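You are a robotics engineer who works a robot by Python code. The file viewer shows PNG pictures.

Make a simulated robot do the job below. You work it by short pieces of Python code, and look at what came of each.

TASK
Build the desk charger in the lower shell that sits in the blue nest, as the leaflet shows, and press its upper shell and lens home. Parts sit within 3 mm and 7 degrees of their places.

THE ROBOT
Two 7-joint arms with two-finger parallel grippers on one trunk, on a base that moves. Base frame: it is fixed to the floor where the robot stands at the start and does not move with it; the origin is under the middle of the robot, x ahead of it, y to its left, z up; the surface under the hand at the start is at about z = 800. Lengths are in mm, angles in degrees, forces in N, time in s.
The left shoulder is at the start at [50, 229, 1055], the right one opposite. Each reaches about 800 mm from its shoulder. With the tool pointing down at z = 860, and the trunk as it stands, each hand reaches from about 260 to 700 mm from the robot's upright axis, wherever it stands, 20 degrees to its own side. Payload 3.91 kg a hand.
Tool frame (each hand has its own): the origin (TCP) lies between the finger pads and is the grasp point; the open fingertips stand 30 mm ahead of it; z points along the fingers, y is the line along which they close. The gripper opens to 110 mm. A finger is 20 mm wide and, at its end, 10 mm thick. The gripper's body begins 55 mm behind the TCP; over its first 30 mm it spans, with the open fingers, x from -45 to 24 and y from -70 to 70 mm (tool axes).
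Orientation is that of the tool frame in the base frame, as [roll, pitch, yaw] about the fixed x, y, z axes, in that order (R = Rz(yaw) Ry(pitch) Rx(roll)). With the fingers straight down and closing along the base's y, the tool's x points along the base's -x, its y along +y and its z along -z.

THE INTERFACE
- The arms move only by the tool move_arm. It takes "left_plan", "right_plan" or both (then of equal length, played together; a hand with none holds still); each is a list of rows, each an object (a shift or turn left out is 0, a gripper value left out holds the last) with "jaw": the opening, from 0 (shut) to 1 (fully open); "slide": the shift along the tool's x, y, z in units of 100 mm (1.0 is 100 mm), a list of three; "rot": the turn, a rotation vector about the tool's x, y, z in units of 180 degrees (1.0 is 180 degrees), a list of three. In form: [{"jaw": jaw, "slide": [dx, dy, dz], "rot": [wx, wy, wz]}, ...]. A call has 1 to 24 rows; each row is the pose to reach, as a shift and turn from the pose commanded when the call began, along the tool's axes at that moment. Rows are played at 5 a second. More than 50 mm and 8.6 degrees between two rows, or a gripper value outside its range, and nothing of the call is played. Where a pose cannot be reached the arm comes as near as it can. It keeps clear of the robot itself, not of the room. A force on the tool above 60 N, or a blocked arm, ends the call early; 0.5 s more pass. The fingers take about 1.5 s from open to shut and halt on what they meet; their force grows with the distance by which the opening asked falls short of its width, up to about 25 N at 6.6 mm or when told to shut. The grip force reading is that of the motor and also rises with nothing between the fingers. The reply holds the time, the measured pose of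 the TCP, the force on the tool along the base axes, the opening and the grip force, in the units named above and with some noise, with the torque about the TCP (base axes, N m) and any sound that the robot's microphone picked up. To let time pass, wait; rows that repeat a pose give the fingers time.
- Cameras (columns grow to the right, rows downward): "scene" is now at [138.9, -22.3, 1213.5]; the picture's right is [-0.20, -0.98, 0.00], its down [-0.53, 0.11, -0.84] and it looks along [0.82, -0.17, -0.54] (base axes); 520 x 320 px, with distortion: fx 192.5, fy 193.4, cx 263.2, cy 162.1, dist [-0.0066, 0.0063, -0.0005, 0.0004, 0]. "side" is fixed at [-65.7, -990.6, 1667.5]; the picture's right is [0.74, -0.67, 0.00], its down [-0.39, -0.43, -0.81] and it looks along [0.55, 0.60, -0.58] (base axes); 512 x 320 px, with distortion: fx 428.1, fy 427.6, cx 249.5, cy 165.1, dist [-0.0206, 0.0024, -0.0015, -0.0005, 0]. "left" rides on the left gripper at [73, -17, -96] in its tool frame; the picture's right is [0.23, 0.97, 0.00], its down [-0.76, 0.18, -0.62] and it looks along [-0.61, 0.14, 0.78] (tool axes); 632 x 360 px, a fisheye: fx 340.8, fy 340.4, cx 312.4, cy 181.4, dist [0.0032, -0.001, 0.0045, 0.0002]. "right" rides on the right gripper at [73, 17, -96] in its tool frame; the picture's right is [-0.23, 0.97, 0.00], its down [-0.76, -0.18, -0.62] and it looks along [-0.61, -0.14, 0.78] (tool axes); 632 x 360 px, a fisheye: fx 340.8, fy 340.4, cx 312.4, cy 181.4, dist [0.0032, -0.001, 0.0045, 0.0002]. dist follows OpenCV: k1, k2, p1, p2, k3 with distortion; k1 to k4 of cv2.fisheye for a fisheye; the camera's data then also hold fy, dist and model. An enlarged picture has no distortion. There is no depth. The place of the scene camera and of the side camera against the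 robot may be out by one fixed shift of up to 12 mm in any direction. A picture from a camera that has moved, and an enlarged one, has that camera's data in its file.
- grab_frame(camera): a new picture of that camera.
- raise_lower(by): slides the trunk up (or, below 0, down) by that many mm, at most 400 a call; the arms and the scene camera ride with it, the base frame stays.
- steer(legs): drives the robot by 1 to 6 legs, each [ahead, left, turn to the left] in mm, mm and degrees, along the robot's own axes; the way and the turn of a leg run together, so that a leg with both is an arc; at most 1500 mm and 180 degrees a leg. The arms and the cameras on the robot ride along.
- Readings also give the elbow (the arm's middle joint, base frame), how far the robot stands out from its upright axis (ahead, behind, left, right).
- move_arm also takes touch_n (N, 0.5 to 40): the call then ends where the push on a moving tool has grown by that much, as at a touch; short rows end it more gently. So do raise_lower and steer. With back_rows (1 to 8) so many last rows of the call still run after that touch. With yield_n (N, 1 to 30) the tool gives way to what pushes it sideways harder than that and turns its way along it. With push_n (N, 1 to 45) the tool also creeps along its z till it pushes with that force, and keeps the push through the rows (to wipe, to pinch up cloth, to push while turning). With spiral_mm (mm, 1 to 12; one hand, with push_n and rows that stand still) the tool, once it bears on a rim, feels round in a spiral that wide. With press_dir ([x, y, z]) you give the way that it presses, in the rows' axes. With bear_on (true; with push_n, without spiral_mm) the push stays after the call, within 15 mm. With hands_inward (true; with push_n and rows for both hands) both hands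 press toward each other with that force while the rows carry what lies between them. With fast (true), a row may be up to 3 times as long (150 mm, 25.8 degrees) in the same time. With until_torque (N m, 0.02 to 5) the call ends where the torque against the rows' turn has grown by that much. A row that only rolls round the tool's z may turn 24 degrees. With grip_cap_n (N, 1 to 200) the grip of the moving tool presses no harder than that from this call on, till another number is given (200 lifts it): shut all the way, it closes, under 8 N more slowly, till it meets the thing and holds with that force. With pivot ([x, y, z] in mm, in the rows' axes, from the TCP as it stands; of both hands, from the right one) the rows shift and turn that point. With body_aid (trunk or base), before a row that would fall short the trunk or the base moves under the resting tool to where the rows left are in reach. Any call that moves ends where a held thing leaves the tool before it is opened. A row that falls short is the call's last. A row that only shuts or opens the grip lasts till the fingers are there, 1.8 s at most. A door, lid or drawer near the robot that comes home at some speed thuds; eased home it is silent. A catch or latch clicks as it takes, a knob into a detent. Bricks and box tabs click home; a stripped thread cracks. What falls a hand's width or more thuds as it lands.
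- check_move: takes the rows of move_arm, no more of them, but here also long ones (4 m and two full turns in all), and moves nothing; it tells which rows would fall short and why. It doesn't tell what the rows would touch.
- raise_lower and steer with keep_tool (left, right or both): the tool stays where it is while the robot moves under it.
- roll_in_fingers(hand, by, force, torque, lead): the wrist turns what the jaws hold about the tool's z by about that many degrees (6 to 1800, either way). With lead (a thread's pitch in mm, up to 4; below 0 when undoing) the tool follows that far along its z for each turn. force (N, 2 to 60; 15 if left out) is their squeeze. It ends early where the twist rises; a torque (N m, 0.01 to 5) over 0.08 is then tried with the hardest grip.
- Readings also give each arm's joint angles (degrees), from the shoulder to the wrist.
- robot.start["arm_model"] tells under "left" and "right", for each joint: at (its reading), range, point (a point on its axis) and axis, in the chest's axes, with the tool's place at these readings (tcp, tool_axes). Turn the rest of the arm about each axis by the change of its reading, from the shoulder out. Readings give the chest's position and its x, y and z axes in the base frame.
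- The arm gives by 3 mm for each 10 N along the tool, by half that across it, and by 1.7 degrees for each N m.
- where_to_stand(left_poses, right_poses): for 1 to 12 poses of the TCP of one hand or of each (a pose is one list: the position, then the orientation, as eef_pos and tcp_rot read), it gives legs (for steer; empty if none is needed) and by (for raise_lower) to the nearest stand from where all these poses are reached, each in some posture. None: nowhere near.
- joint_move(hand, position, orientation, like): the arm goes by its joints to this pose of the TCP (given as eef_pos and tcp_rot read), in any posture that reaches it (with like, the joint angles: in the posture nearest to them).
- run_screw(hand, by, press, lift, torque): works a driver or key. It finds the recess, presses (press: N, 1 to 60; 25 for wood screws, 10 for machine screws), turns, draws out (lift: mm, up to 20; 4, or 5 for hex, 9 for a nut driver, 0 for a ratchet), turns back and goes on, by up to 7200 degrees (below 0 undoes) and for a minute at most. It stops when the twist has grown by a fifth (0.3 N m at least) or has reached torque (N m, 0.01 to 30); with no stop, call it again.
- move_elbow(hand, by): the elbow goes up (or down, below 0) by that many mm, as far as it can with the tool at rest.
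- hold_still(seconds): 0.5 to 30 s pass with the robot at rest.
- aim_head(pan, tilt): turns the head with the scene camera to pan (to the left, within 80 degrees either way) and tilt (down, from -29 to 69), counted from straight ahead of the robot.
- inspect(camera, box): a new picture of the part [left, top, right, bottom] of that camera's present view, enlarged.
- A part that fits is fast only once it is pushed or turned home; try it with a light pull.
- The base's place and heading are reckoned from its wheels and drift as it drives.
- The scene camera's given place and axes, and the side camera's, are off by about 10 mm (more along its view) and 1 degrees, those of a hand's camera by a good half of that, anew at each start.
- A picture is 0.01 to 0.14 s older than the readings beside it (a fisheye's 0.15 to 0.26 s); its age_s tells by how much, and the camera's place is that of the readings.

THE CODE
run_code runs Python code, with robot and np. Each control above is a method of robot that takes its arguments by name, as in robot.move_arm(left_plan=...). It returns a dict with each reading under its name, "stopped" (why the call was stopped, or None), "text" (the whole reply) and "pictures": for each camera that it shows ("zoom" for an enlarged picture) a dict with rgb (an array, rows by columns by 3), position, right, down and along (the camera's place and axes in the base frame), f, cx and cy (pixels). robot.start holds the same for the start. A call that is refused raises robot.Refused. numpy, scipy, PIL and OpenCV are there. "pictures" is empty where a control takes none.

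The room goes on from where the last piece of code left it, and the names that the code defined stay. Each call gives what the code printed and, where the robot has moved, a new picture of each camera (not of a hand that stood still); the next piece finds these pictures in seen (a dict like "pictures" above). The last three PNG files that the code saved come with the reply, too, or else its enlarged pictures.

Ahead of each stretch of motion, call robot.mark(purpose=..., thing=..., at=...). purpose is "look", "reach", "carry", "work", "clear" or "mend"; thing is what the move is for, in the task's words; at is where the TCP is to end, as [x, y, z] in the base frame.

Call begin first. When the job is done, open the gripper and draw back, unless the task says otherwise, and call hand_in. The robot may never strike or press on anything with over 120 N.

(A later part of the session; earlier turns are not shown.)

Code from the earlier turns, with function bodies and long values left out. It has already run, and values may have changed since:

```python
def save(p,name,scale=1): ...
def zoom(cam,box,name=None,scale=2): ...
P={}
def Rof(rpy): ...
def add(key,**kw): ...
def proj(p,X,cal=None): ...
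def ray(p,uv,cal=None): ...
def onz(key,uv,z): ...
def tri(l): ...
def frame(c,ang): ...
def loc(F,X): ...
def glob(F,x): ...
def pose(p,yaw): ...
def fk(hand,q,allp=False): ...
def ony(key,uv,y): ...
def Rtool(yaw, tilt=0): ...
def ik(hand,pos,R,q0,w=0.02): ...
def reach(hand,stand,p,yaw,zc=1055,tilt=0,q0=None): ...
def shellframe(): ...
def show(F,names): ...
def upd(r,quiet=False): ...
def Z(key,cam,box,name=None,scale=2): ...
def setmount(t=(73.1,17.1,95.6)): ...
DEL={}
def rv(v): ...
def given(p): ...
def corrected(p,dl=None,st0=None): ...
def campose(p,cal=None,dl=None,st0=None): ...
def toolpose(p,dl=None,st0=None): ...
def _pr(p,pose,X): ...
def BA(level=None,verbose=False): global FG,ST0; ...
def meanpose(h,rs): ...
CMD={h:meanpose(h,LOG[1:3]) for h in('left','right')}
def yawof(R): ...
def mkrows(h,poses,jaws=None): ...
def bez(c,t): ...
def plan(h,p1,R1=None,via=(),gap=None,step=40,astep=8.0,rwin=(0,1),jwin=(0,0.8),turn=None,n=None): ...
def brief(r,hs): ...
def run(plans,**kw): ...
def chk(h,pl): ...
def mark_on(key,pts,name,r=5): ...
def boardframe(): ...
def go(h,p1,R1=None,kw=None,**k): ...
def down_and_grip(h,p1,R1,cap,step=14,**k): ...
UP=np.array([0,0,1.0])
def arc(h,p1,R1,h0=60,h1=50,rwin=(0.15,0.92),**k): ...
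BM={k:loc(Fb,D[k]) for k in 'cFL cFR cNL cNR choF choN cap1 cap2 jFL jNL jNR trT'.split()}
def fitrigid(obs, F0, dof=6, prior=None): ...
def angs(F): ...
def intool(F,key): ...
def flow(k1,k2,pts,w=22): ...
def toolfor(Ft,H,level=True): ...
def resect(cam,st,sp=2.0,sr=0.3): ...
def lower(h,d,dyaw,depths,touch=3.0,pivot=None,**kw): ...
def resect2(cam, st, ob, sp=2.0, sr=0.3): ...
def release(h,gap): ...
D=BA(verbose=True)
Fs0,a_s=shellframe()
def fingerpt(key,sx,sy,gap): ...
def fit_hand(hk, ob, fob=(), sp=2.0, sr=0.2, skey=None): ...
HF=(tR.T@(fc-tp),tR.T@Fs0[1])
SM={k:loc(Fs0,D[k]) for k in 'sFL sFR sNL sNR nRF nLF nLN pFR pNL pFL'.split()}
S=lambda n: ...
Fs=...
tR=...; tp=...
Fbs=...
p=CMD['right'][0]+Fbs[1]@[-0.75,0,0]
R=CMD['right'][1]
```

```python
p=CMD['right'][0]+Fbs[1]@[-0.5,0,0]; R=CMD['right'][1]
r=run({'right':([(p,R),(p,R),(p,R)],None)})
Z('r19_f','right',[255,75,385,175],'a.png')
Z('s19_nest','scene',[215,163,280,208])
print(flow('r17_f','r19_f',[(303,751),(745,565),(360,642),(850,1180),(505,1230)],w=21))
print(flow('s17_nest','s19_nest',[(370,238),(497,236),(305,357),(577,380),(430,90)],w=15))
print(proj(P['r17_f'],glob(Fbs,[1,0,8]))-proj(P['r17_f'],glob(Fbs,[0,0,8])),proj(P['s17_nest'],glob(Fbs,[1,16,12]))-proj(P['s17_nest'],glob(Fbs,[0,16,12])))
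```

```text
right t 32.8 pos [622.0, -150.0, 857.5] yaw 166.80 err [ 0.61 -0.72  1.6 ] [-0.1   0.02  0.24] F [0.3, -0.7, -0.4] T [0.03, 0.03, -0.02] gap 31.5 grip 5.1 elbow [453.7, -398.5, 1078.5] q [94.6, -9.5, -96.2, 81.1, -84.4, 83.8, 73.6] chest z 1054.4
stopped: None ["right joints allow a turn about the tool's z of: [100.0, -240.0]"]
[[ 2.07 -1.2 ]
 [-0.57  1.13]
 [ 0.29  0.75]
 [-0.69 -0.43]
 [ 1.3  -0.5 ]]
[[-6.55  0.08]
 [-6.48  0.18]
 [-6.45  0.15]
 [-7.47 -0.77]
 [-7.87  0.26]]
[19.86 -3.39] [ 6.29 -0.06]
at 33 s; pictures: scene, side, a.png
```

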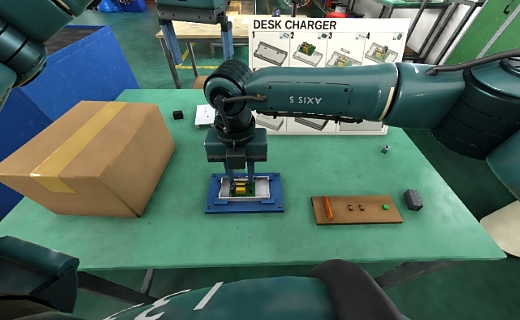

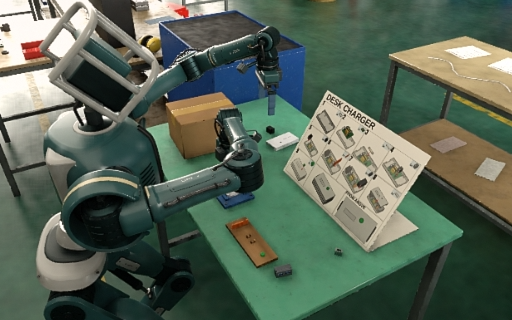

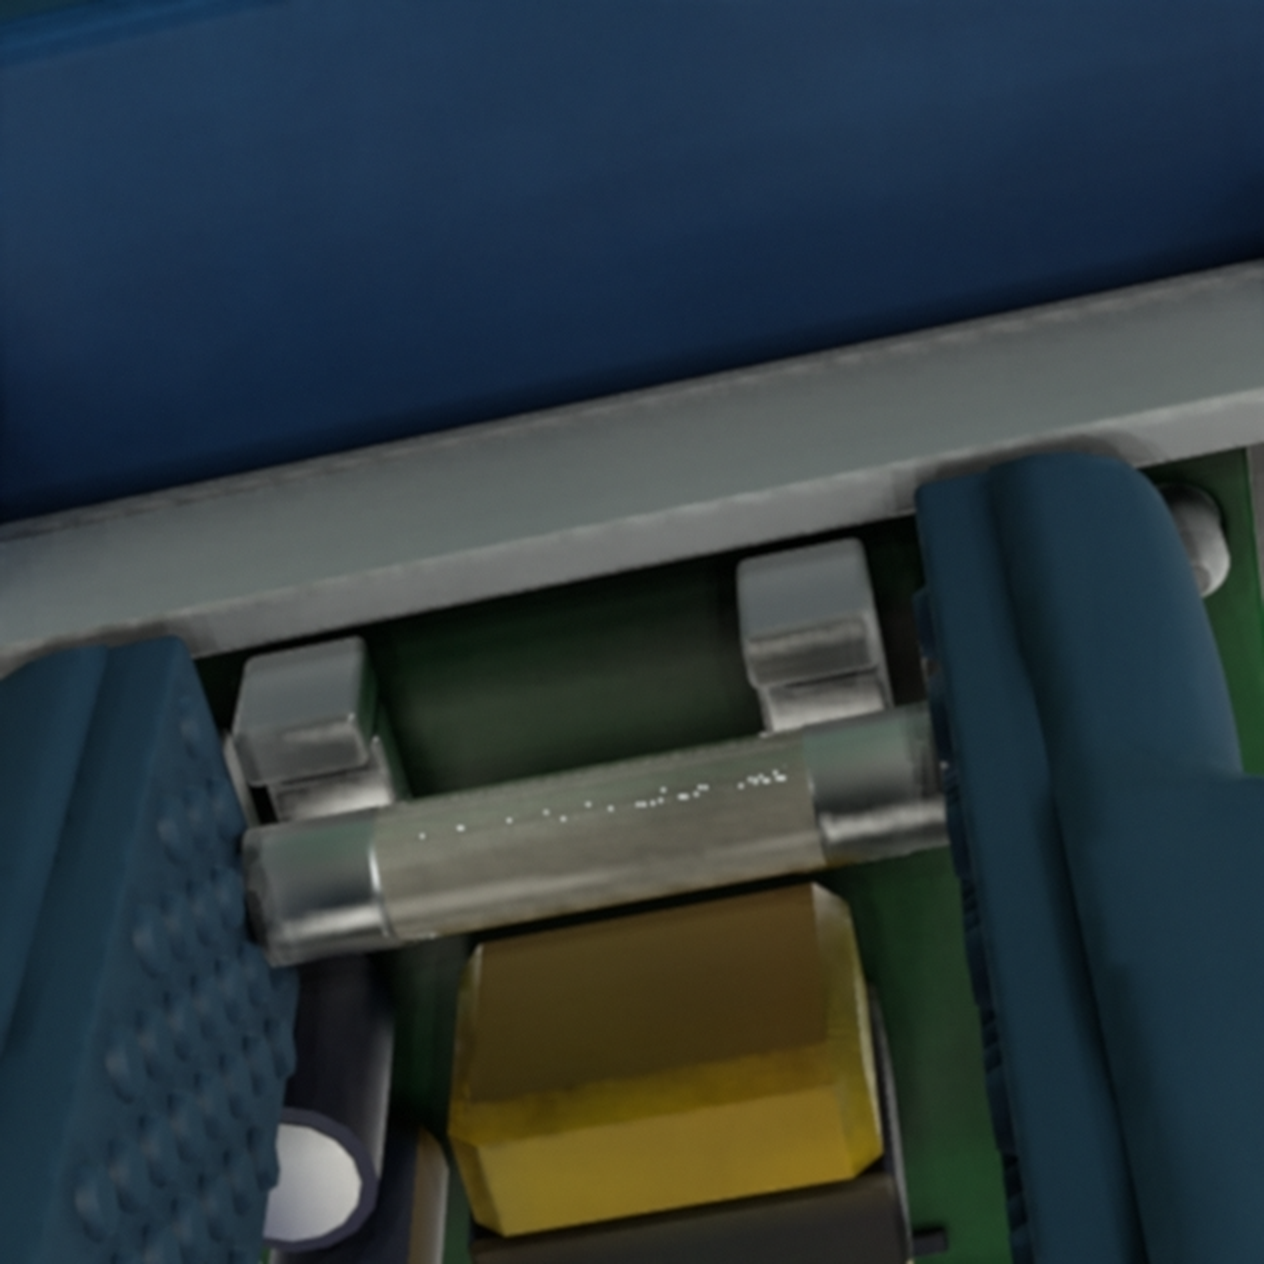

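```python
p=CMD['right'][0]+UP*1.2; q=p+Fbs[1]@[-0.7,0,0]; R=CMD['right'][1]
r=run({'right':([(p,R),(q,R),(q,R)],None)})
Z('r20_f','right',[255,75,385,175],'a.png')
Z('s20_nest','scene',[215,163,280,208],'b.png')
Z('r20_all','right',[170,20,480,200],'c.png')
print(flow('r19_f','r20_f',[(303,751),(745,565),(360,642),(850,1180),(505,1230)],w=21))
print(flow('s17_nest','s20_nest',[(370,238),(497,236),(305,357),(577,380),(430,90),(150,195),(823,184),(841,490),(107,503)],w=15))
```

```text
right t 33.5 pos [620.6, -148.7, 859.5] yaw 166.70 err [-0.96 -0.1   2.4 ] [0.05 0.19 0.14] F [-0.8, 0.0, -0.4] T [-0.01, -0.02, 0.01] gap 31.5 grip 5.2 elbow [457.9, -399.1, 1075.8] q [94.8, -9.5, -96.1, 81.4, -84.2, 84.0, 73.8] chest z 1054.4
stopped: None ["right joints allow a turn about the tool's z of: [100.0, -240.0]"]
[[-4.11 -0.2 ]
 [ 5.36 -9.21]
 [-6.06 -7.32]
 [ 0.85 -3.96]
 [-0.09 -4.48]]
[[ -9.46  -0.77]
 [ -8.67  -1.67]
 [ -7.83   3.99]
 [ -9.6    1.01]
 [-10.79  -2.31]
 [ -3.27   0.67]
 [ -2.31   2.05]
 [ -3.68   2.6 ]
 [ -3.68   0.51]]
at 34 s; pictures: scene, side, a.png, b.png, c.png
```

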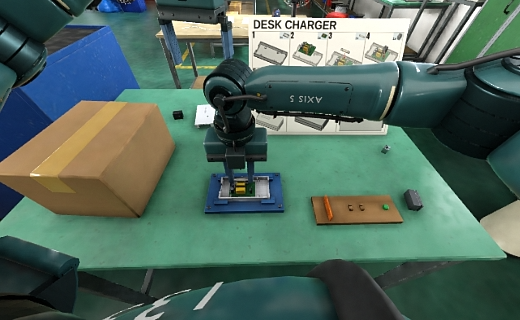

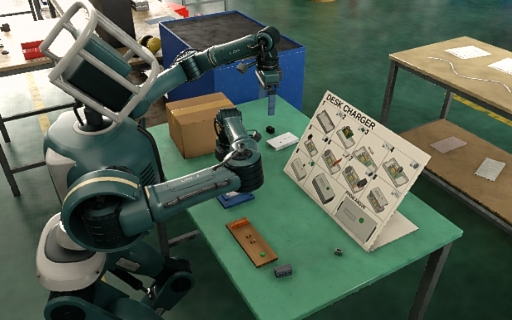

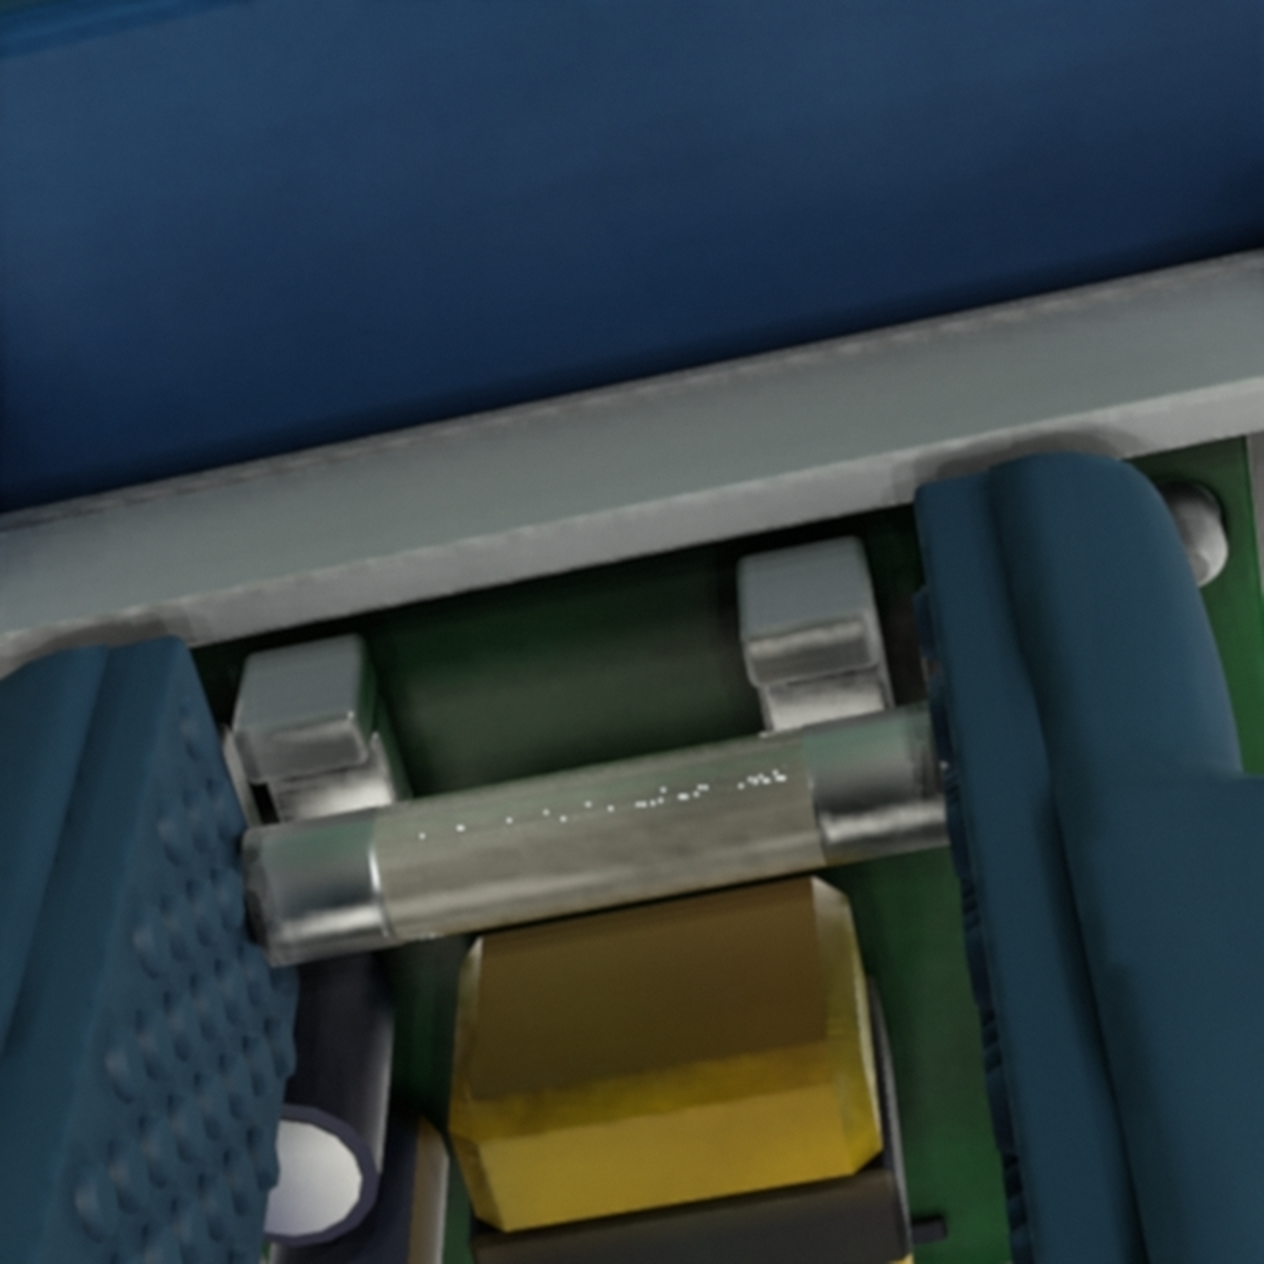

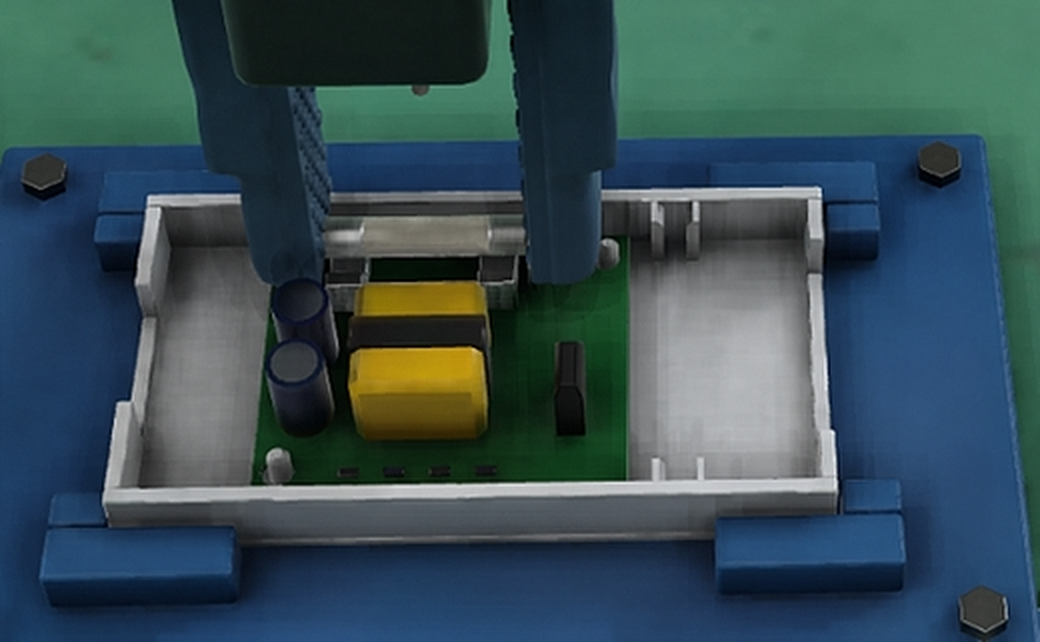

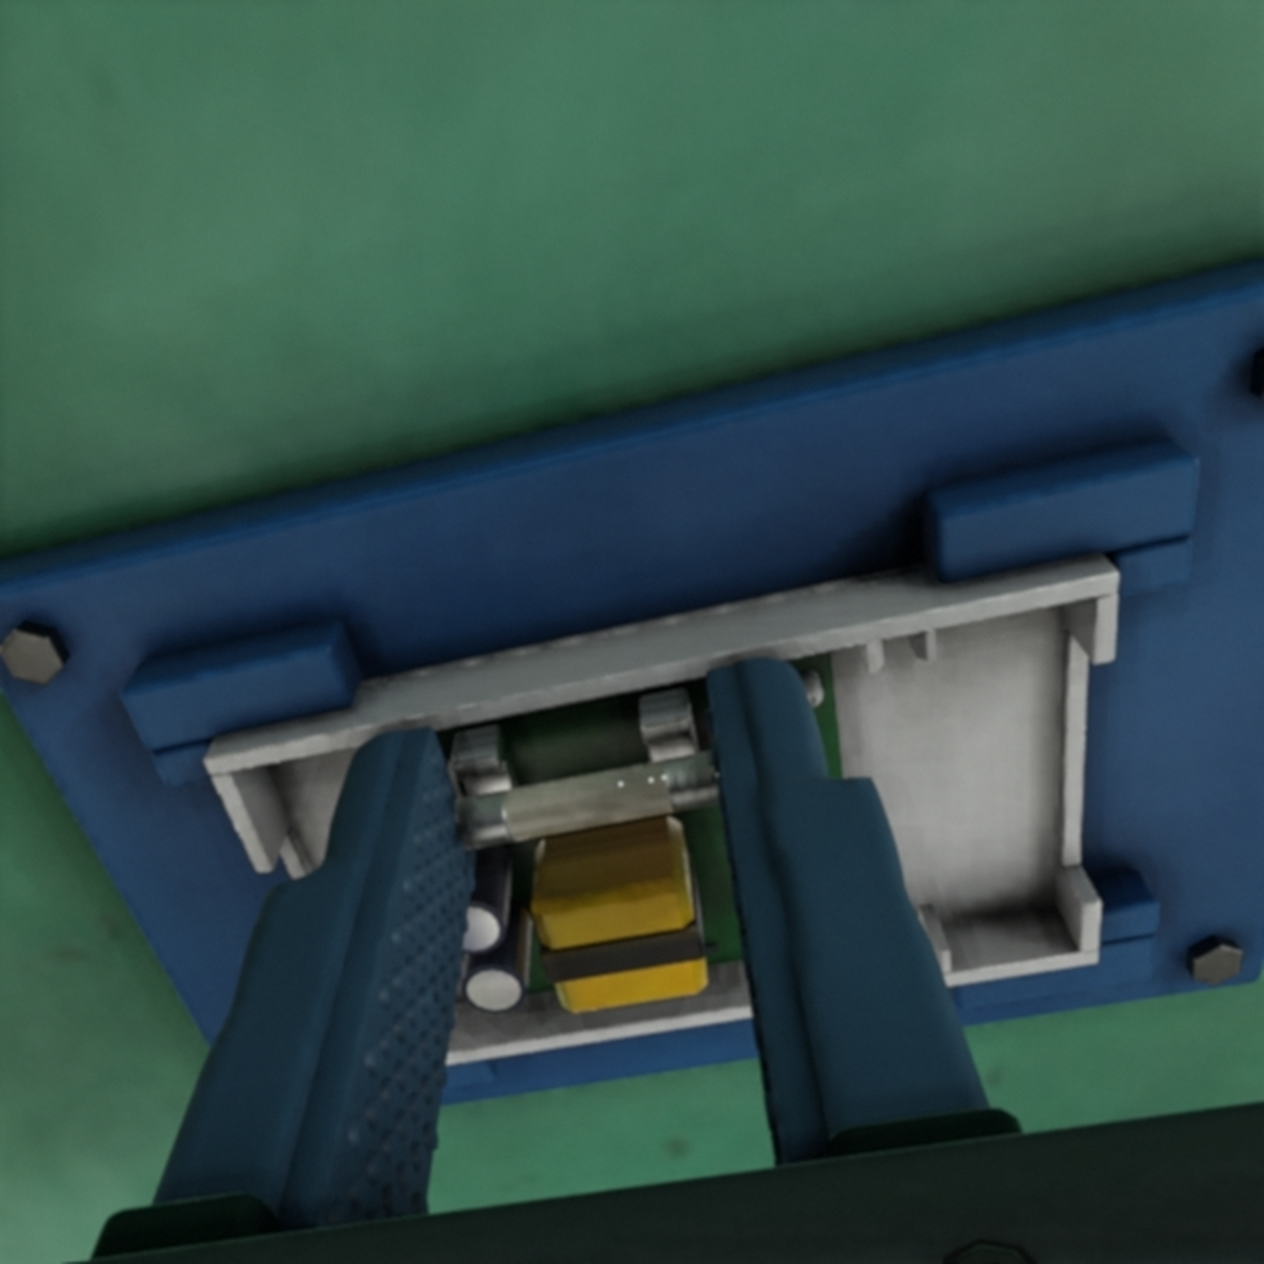

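```python
p=CMD['right'][0]+UP*1.0; q=p+Fbs[1]@[-0.55,0,0]; R=CMD['right'][1]
r=run({'right':([(p,R),(q,R),(q,R)],None)})
Z('r21_f','right',[255,75,385,175],'a.png')
Z('s21_nest','scene',[215,163,280,208],'b.png')
Z('r21_all','right',[170,20,480,200])
print(flow('r20_f','r21_f',[(745,565),(360,642),(850,1180),(505,1230)],w=21))
print(flow('s20_nest','s21_nest',[(361,237),(488,235),(297,361),(568,381),(420,88),(147,195),(821,186),(838,492),(104,503)],w=15))
```

```text
right t 34.4 pos [623.2, -147.5, 861.3] yaw 166.70 err [1.51 0.57 3.2 ] [0.02 0.1  0.14] F [-0.9, 0.2, 0.6] T [0.04, -0.03, 0.0] gap 31.5 grip 5.2 elbow [460.9, -398.2, 1078.6] q [94.9, -9.7, -95.9, 81.0, -84.1, 84.1, 73.6] chest z 1054.4
stopped: None ["right joints allow a turn about the tool's z of: [100.0, -240.0]"]
[[ 26.89 -25.38]
 [ 31.95 -23.96]
 [ 26.17 -34.23]
 [ 29.42 -33.22]]
[[ -9.16  -7.58]
 [ -8.88  -7.44]
 [ -1.6   -0.94]
 [  1.49  -1.02]
 [-11.03  -9.88]
 [ -0.93  -0.03]
 [ -0.63  -1.5 ]
 [ -0.07  -1.5 ]
 [ -0.11   0.14]]
at 34 s; pictures: scene, side, a.png, b.png
```

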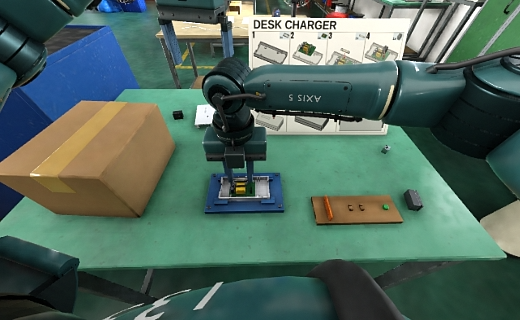

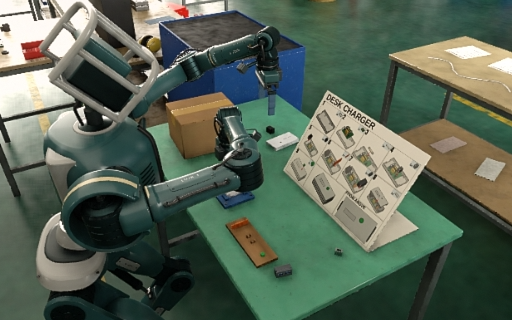

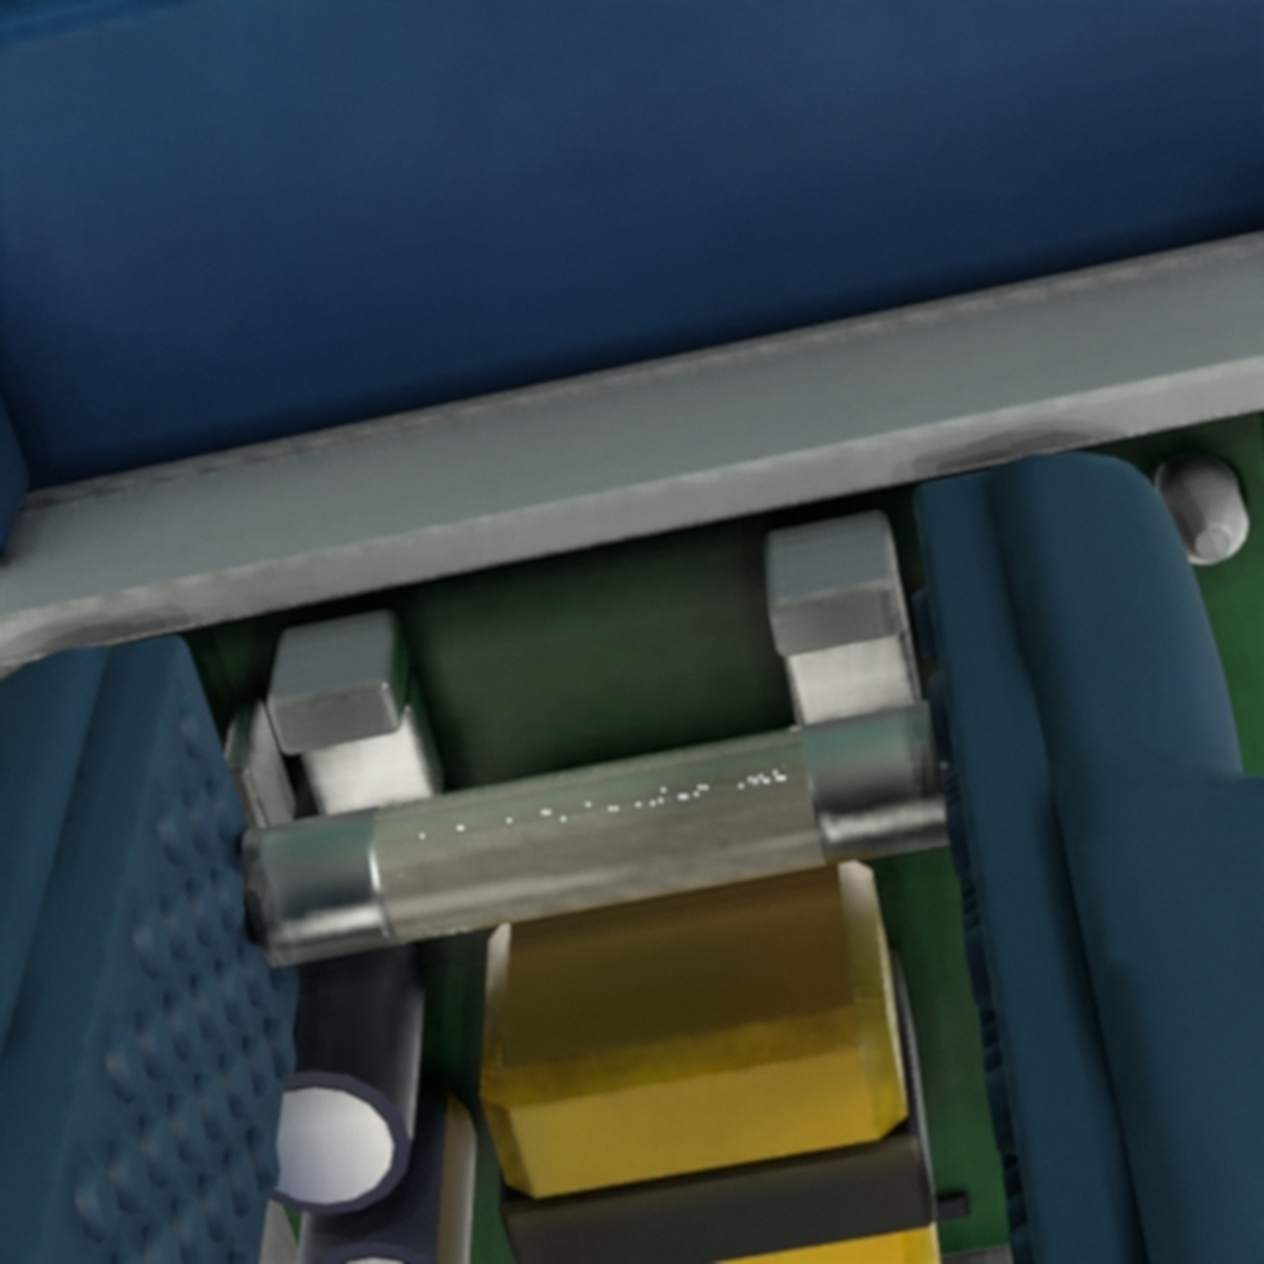

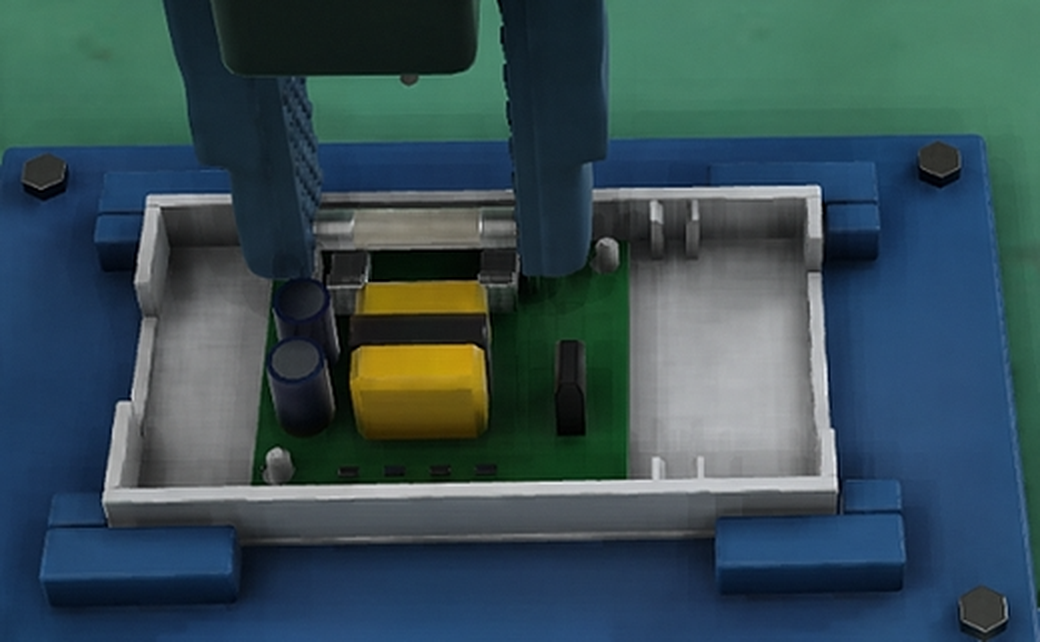

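```python
def samescene(new,old): DEL[('scene',P[new]['st'])]=DEL[('scene',P[old]['st'])]+np.concatenate([P[old]['position']-P[new]['position'],[0,0,0]])
samescene('s21_nest','s16_nest')
Fs=fitrigid([('s21_nest',SM['sFL'],(146,196)),('s21_nest',SM['sFR'],(820,185)),('s21_nest',SM['sNL'],(103,503.5)),('s21_nest',SM['sNR'],(837,491))],Fs,3); print('shell',loc(Fs0,Fs[0]),angs(Fs))
save(P['r21_all'],'a.png',2)
```

```text
fit res [ 0.1  0.1 -0.1  1.  -0.9 -0.2  1.  -0.9]
shell [-0.56  0.12  0.  ] [   0.      0.   -103.13]
at 34 s; pictures: a.png
```

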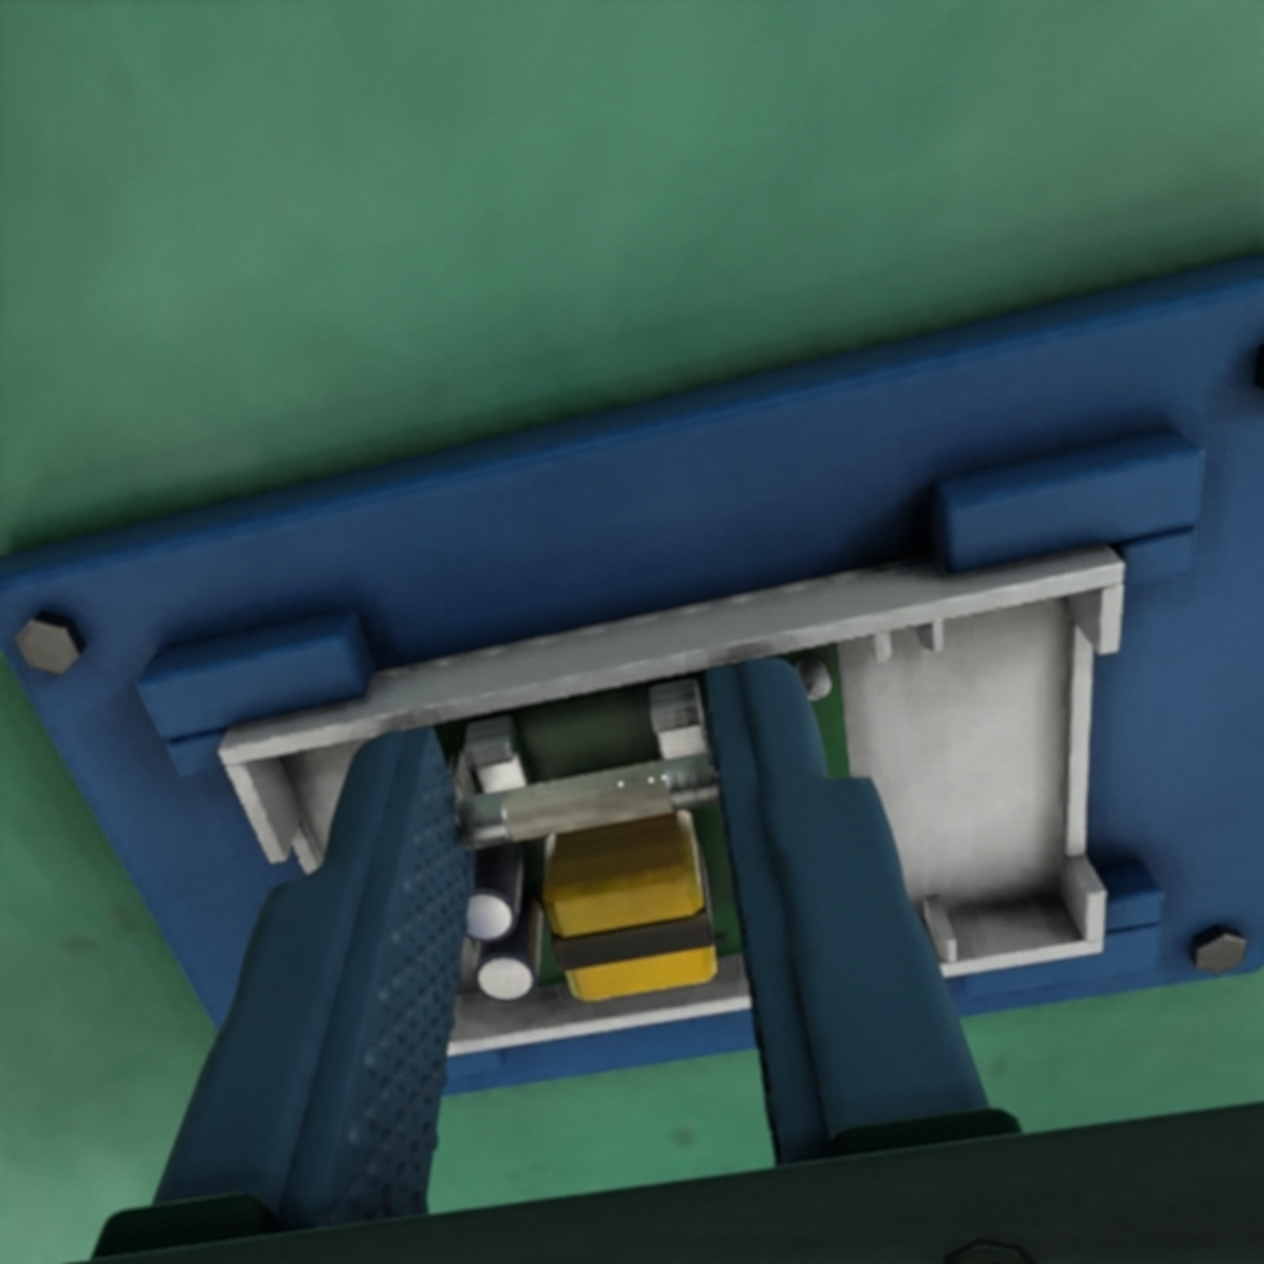

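```python
tp,tR=fit_hand('r21_all',[('r21_all',D['bNR'],(1220,953)),('r21_all',D['bFL'],(48,646)),('r21_all',S('sFL'),(219,750)),('r21_all',S('sFR'),(1124,562)),('r21_all',S('sNR'),(1103,950)),('r21_all',S('nRF'),(1119,651)),('r21_all',S('nLF'),(270,863))])
Fbs=fitrigid([('r21_f',BM['jNL'],(335,718)),('r21_f',BM['jFL'],(839,621)),('r21_all',BM['cap2'],(505,979)),('r21_all',BM['cap1'],(486,917)),('s21_nest',BM['cap1'],(302,299)),('s21_nest',BM['cap2'],(296,360))],Fbs,4)
print('board',loc(Fs,Fbs[0]),angs(Fbs))
print('tool in board',loc(Fbs,tp),yawof(tR),'fuse (from grip)',loc(Fbs,tp+tR@HF[0]))
print('fuse ends (stereo)',loc(Fbs,tri([('r21_f',(385,876)),('s21_nest',(352,230))])),loc(Fbs,tri([('r21_f',(812,795)),('s21_nest',(479,228))])))
print('left stop inner top',[loc(Fbs,onz('r21_f',uv,Fbs[0][2]+7.07)) for uv in [(243,768),(268,824)]], 'bottom',[loc(Fbs,onz('r21_f',uv,Fbs[0][2])) for uv in [(263,703),(294,800)]])
```

```text
hand ('right', 21) [ 0.21 -1.13  0.11 -0.12 -0.07  0.07] res [ 0.8 -0.5 -0.3 -0.1 -0.6  0.6  0.   0.4 -0.3  0.  -0.2  0.3  0.8 -1. ]
fit res [ 1.5  2.4  1.2 -3.2 -0.5  0.4 -2.3  0.7 -2.6  1.5 -3.1 -1. ]
board [-5.49 -0.46 -7.12] [   0.      0.   -103.53]
tool in board [-4.49 19.17 41.32] 166.8164337154391 fuse (from grip) [-4.51 16.54 14.84]
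fuse ends (stereo) [-14.68  16.15  14.43] [ 5.41 16.28 14.46]
left stop inner top [array([-21.4 ,  19.05,   7.07]), array([-21.09,  15.76,   7.07])] bottom [array([-21.19,  18.52,   0.  ]), array([-21.2 ,  12.76,   0.  ])]
at 34 s; pictures: none, as the robot has not moved
```

```python
robot.mark(purpose='clear',thing='fuse',at=(CMD['right'][0]+UP*30).tolist())
r=release('right',39)
Z('r22_f','right',[255,75,385,175],'a.png')
Z('s22_nest','scene',[215,163,280,208],'b.png')
```

```text
right t 35.0 pos [623.3, -147.6, 861.3] yaw 166.70 err [1.61 0.47 3.2 ] [0.02 0.1  0.14] F [0.3, 0.1, -0.6] T [-0.03, 0.01, 0.0] gap 38.4 grip 0.1 elbow [460.9, -398.2, 1078.6] q [94.9, -9.7, -95.9, 81.0, -84.1, 84.1, 73.7] chest z 1054.4
stopped: None ["right joints allow a turn about the tool's z of: [100.0, -240.0]"]
at 35 s; pictures: scene, right, side, a.png, b.png
```

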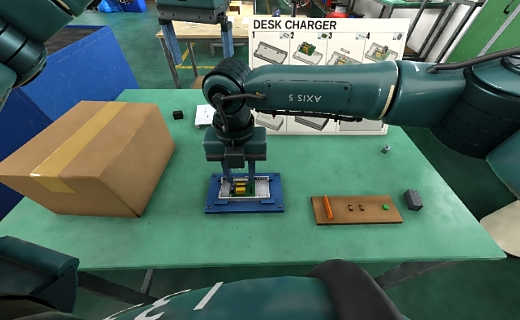

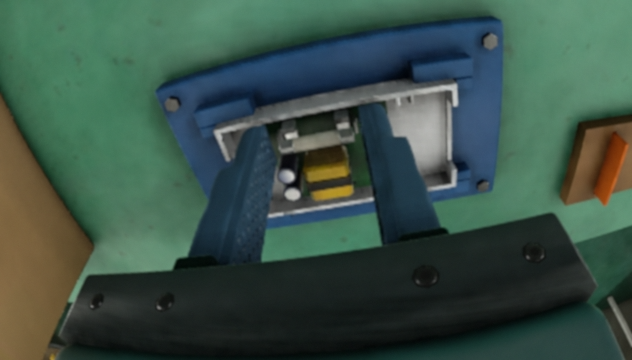

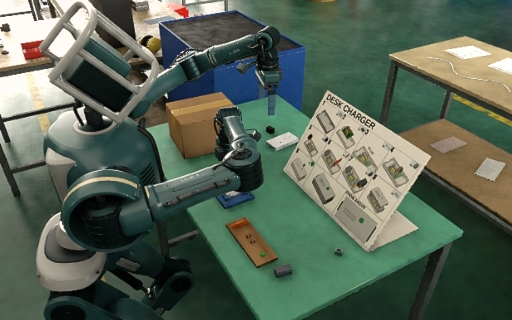

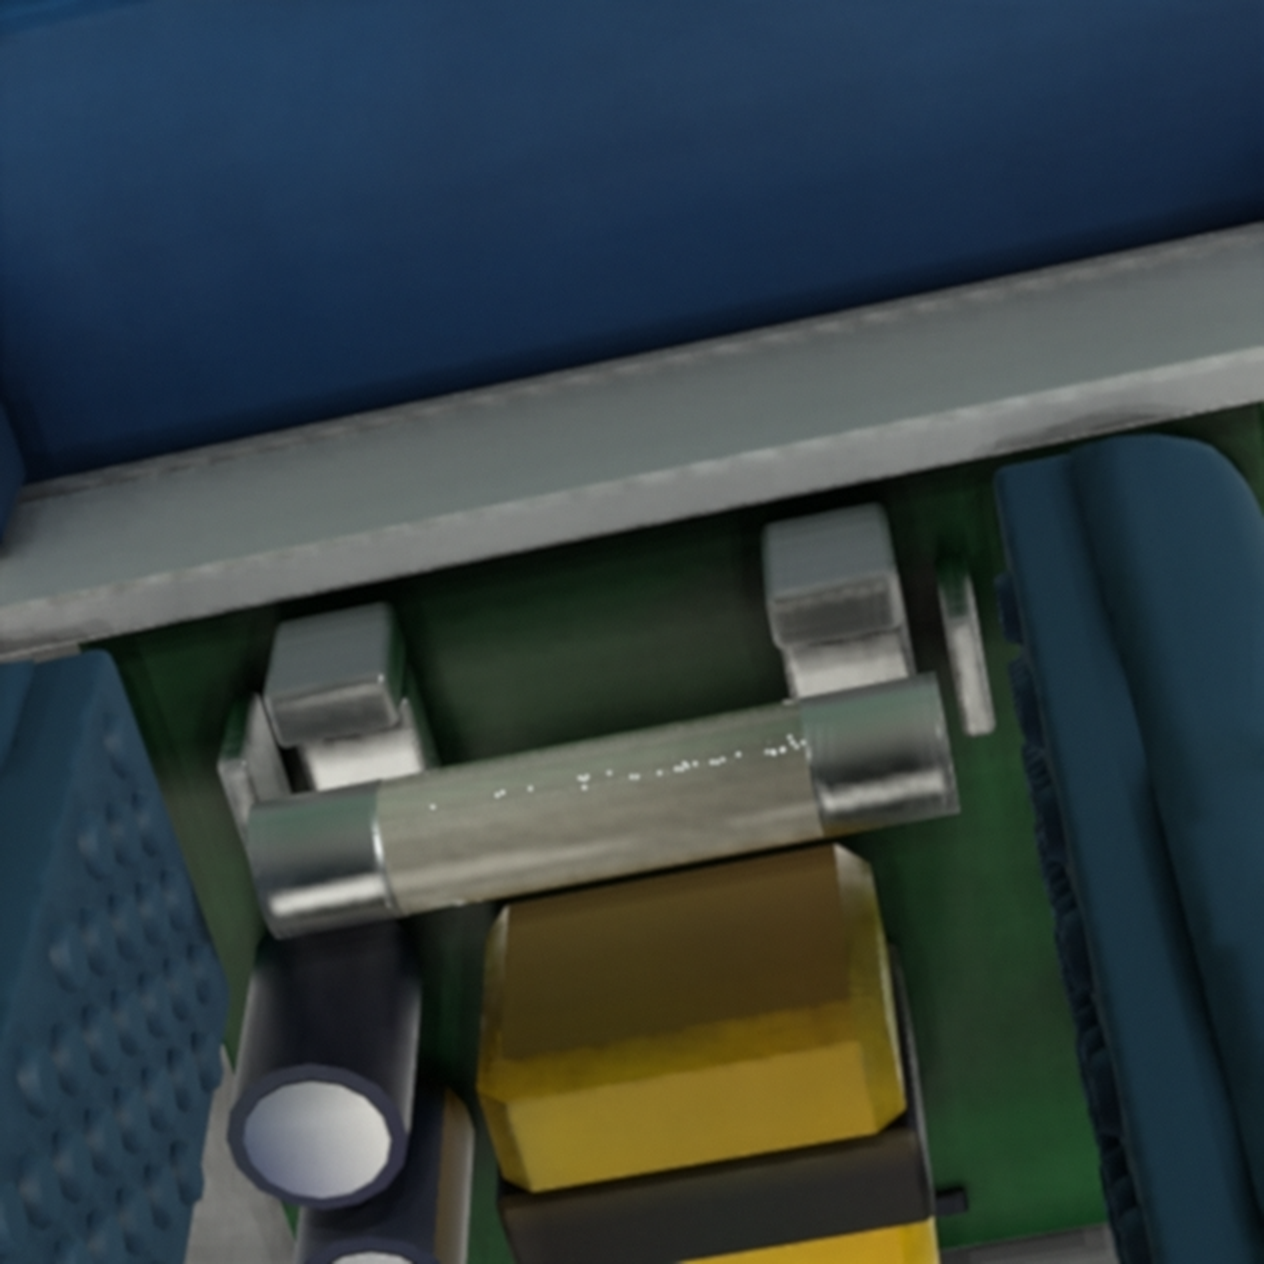

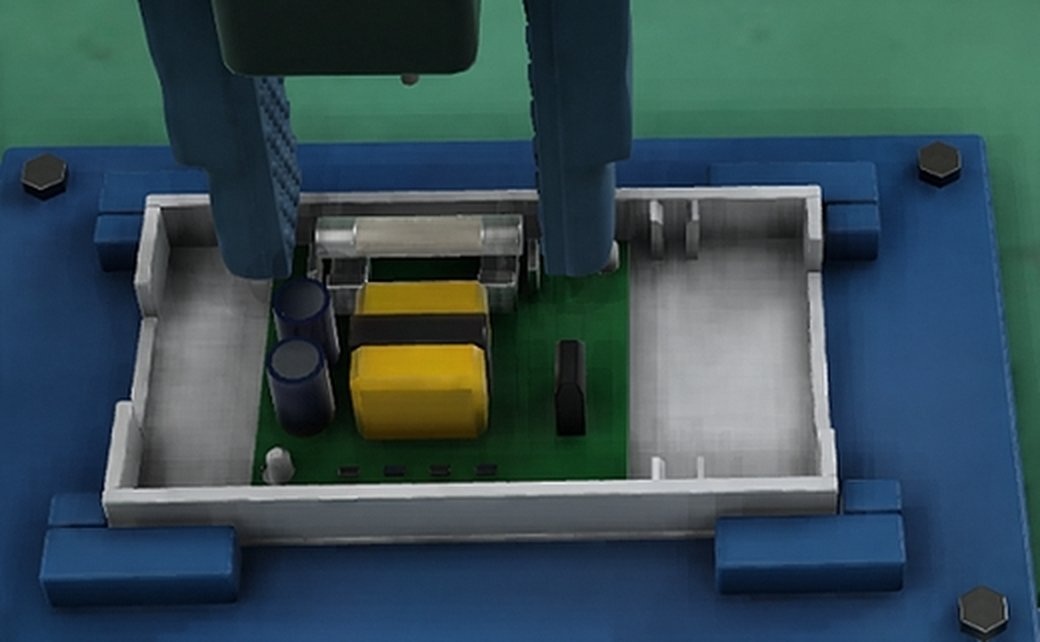

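```python
samescene('s22_nest','s16_nest')
print(flow('r21_f','r22_f',[(745,565),(850,1180),(505,1230),(890,1120),(520,1190),(880,515),(385,615)],w=21))
print(P['r21_f']['position'],P['r22_f']['position'])
tp,tR=fit_hand('r22_f',[('r22_f',glob(Fbs,BM['jNL']),(333,710)),('r22_f',glob(Fbs,BM['jFL']),(837,613)),('r22_f',glob(Fbs,BM['cap1']),(318,1138))],sp=1.0,sr=0.1)
print('tool',loc(Fbs,tp))
print('fuse (stereo)',loc(Fbs,tri([('r22_f',(391,849)),('s22_nest',(356,237))])),loc(Fbs,tri([('r22_f',(812,767)),('s22_nest',(483,235))])))
```

```text
[[-0.95 22.03]
 [ 0.08 -7.2 ]
 [-3.   -5.85]
 [-3.01 -6.52]
 [-2.88 -5.94]
 [-4.59 -6.21]
 [-4.23 -6.71]]
[ 689.2 -179.8  955. ] [ 689.2 -179.9  955. ]
hand ('right', 22) [-0.01 -1.19  0.56  0.02 -0.    0.04] res [ 0.5  1.1 -0.1 -1.4 -0.4  0.3]
tool [-4.32 19.01 41.76]
fuse (stereo) [-14.29  16.03  12.71] [ 5.8  16.21 12.66]
at 35 s; pictures: none, as the robot has not moved
```

```python
CMD['right']=(glob(Fbs,[-4.3,19.0,41.9]),Rtool(166.75)); R=CMD['right'][1]
B=lambda u,v,z:glob(Fbs,[u,v,z])
robot.mark(purpose='work',thing='fuse',at=B(-4.1,18.5,40.4).tolist())
r=run({'right':([(B(-4.2,18.8,47),R),(B(-4.1,18.5,50),R),(B(-4.1,18.5,50),R)],[None,None,10/110])})
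Z('r23_f','right',[255,75,385,175])
Z('s23_nest','scene',[215,163,280,208],'a.png')
r=run({'right':([(B(-4.1,18.5,z),R) for z in [48,46.5,45,43.5,42,40.8,39.6,38.4,37.2,36.2,35.4,35.4]],None)},touch_n=14)
Z('r24_f','right',[255,75,385,175],'b.png')
Z('s24_nest','scene',[215,163,280,208],'c.png')
print(loc(Fbs,r['right_eef_pos']))
```

```text
right t 37.6 pos [622.1, -148.9, 868.0] yaw 166.70 err [ 0.89 -1.06 -0.31] [ 0.02  0.1  -0.05] F [0.0, 0.3, -0.8] T [-0.01, 0.01, -0.01] gap 11.8 grip 0.0 elbow [456.6, -400.5, 1081.0] q [95.6, -9.7, -95.3, 81.0, -83.5, 84.8, 73.6] chest z 1054.4
stopped: None ["right joints allow a turn about the tool's z of: [100.0, -240.0]"]
right t 40.2 pos [622.7, -148.0, 858.9] yaw 166.90 err [ 1.49 -0.16  5.19] [ 0.17 -0.14  0.15] F [0.1, 1.2, 13.0] T [0.02, 0.04, -0.02] gap 10.4 grip 0.9 elbow [459.0, -399.1, 1076.8] q [94.7, -9.7, -96.0, 81.0, -84.3, 83.9, 73.5] chest z 1054.4
stopped: None ["right joints allow a turn about the tool's z of: [100.0, -240.0]", 'heard: snap']
[-4.29 19.98 40.59]
at 40 s; pictures: scene, right, side, a.png, b.png, c.png
```

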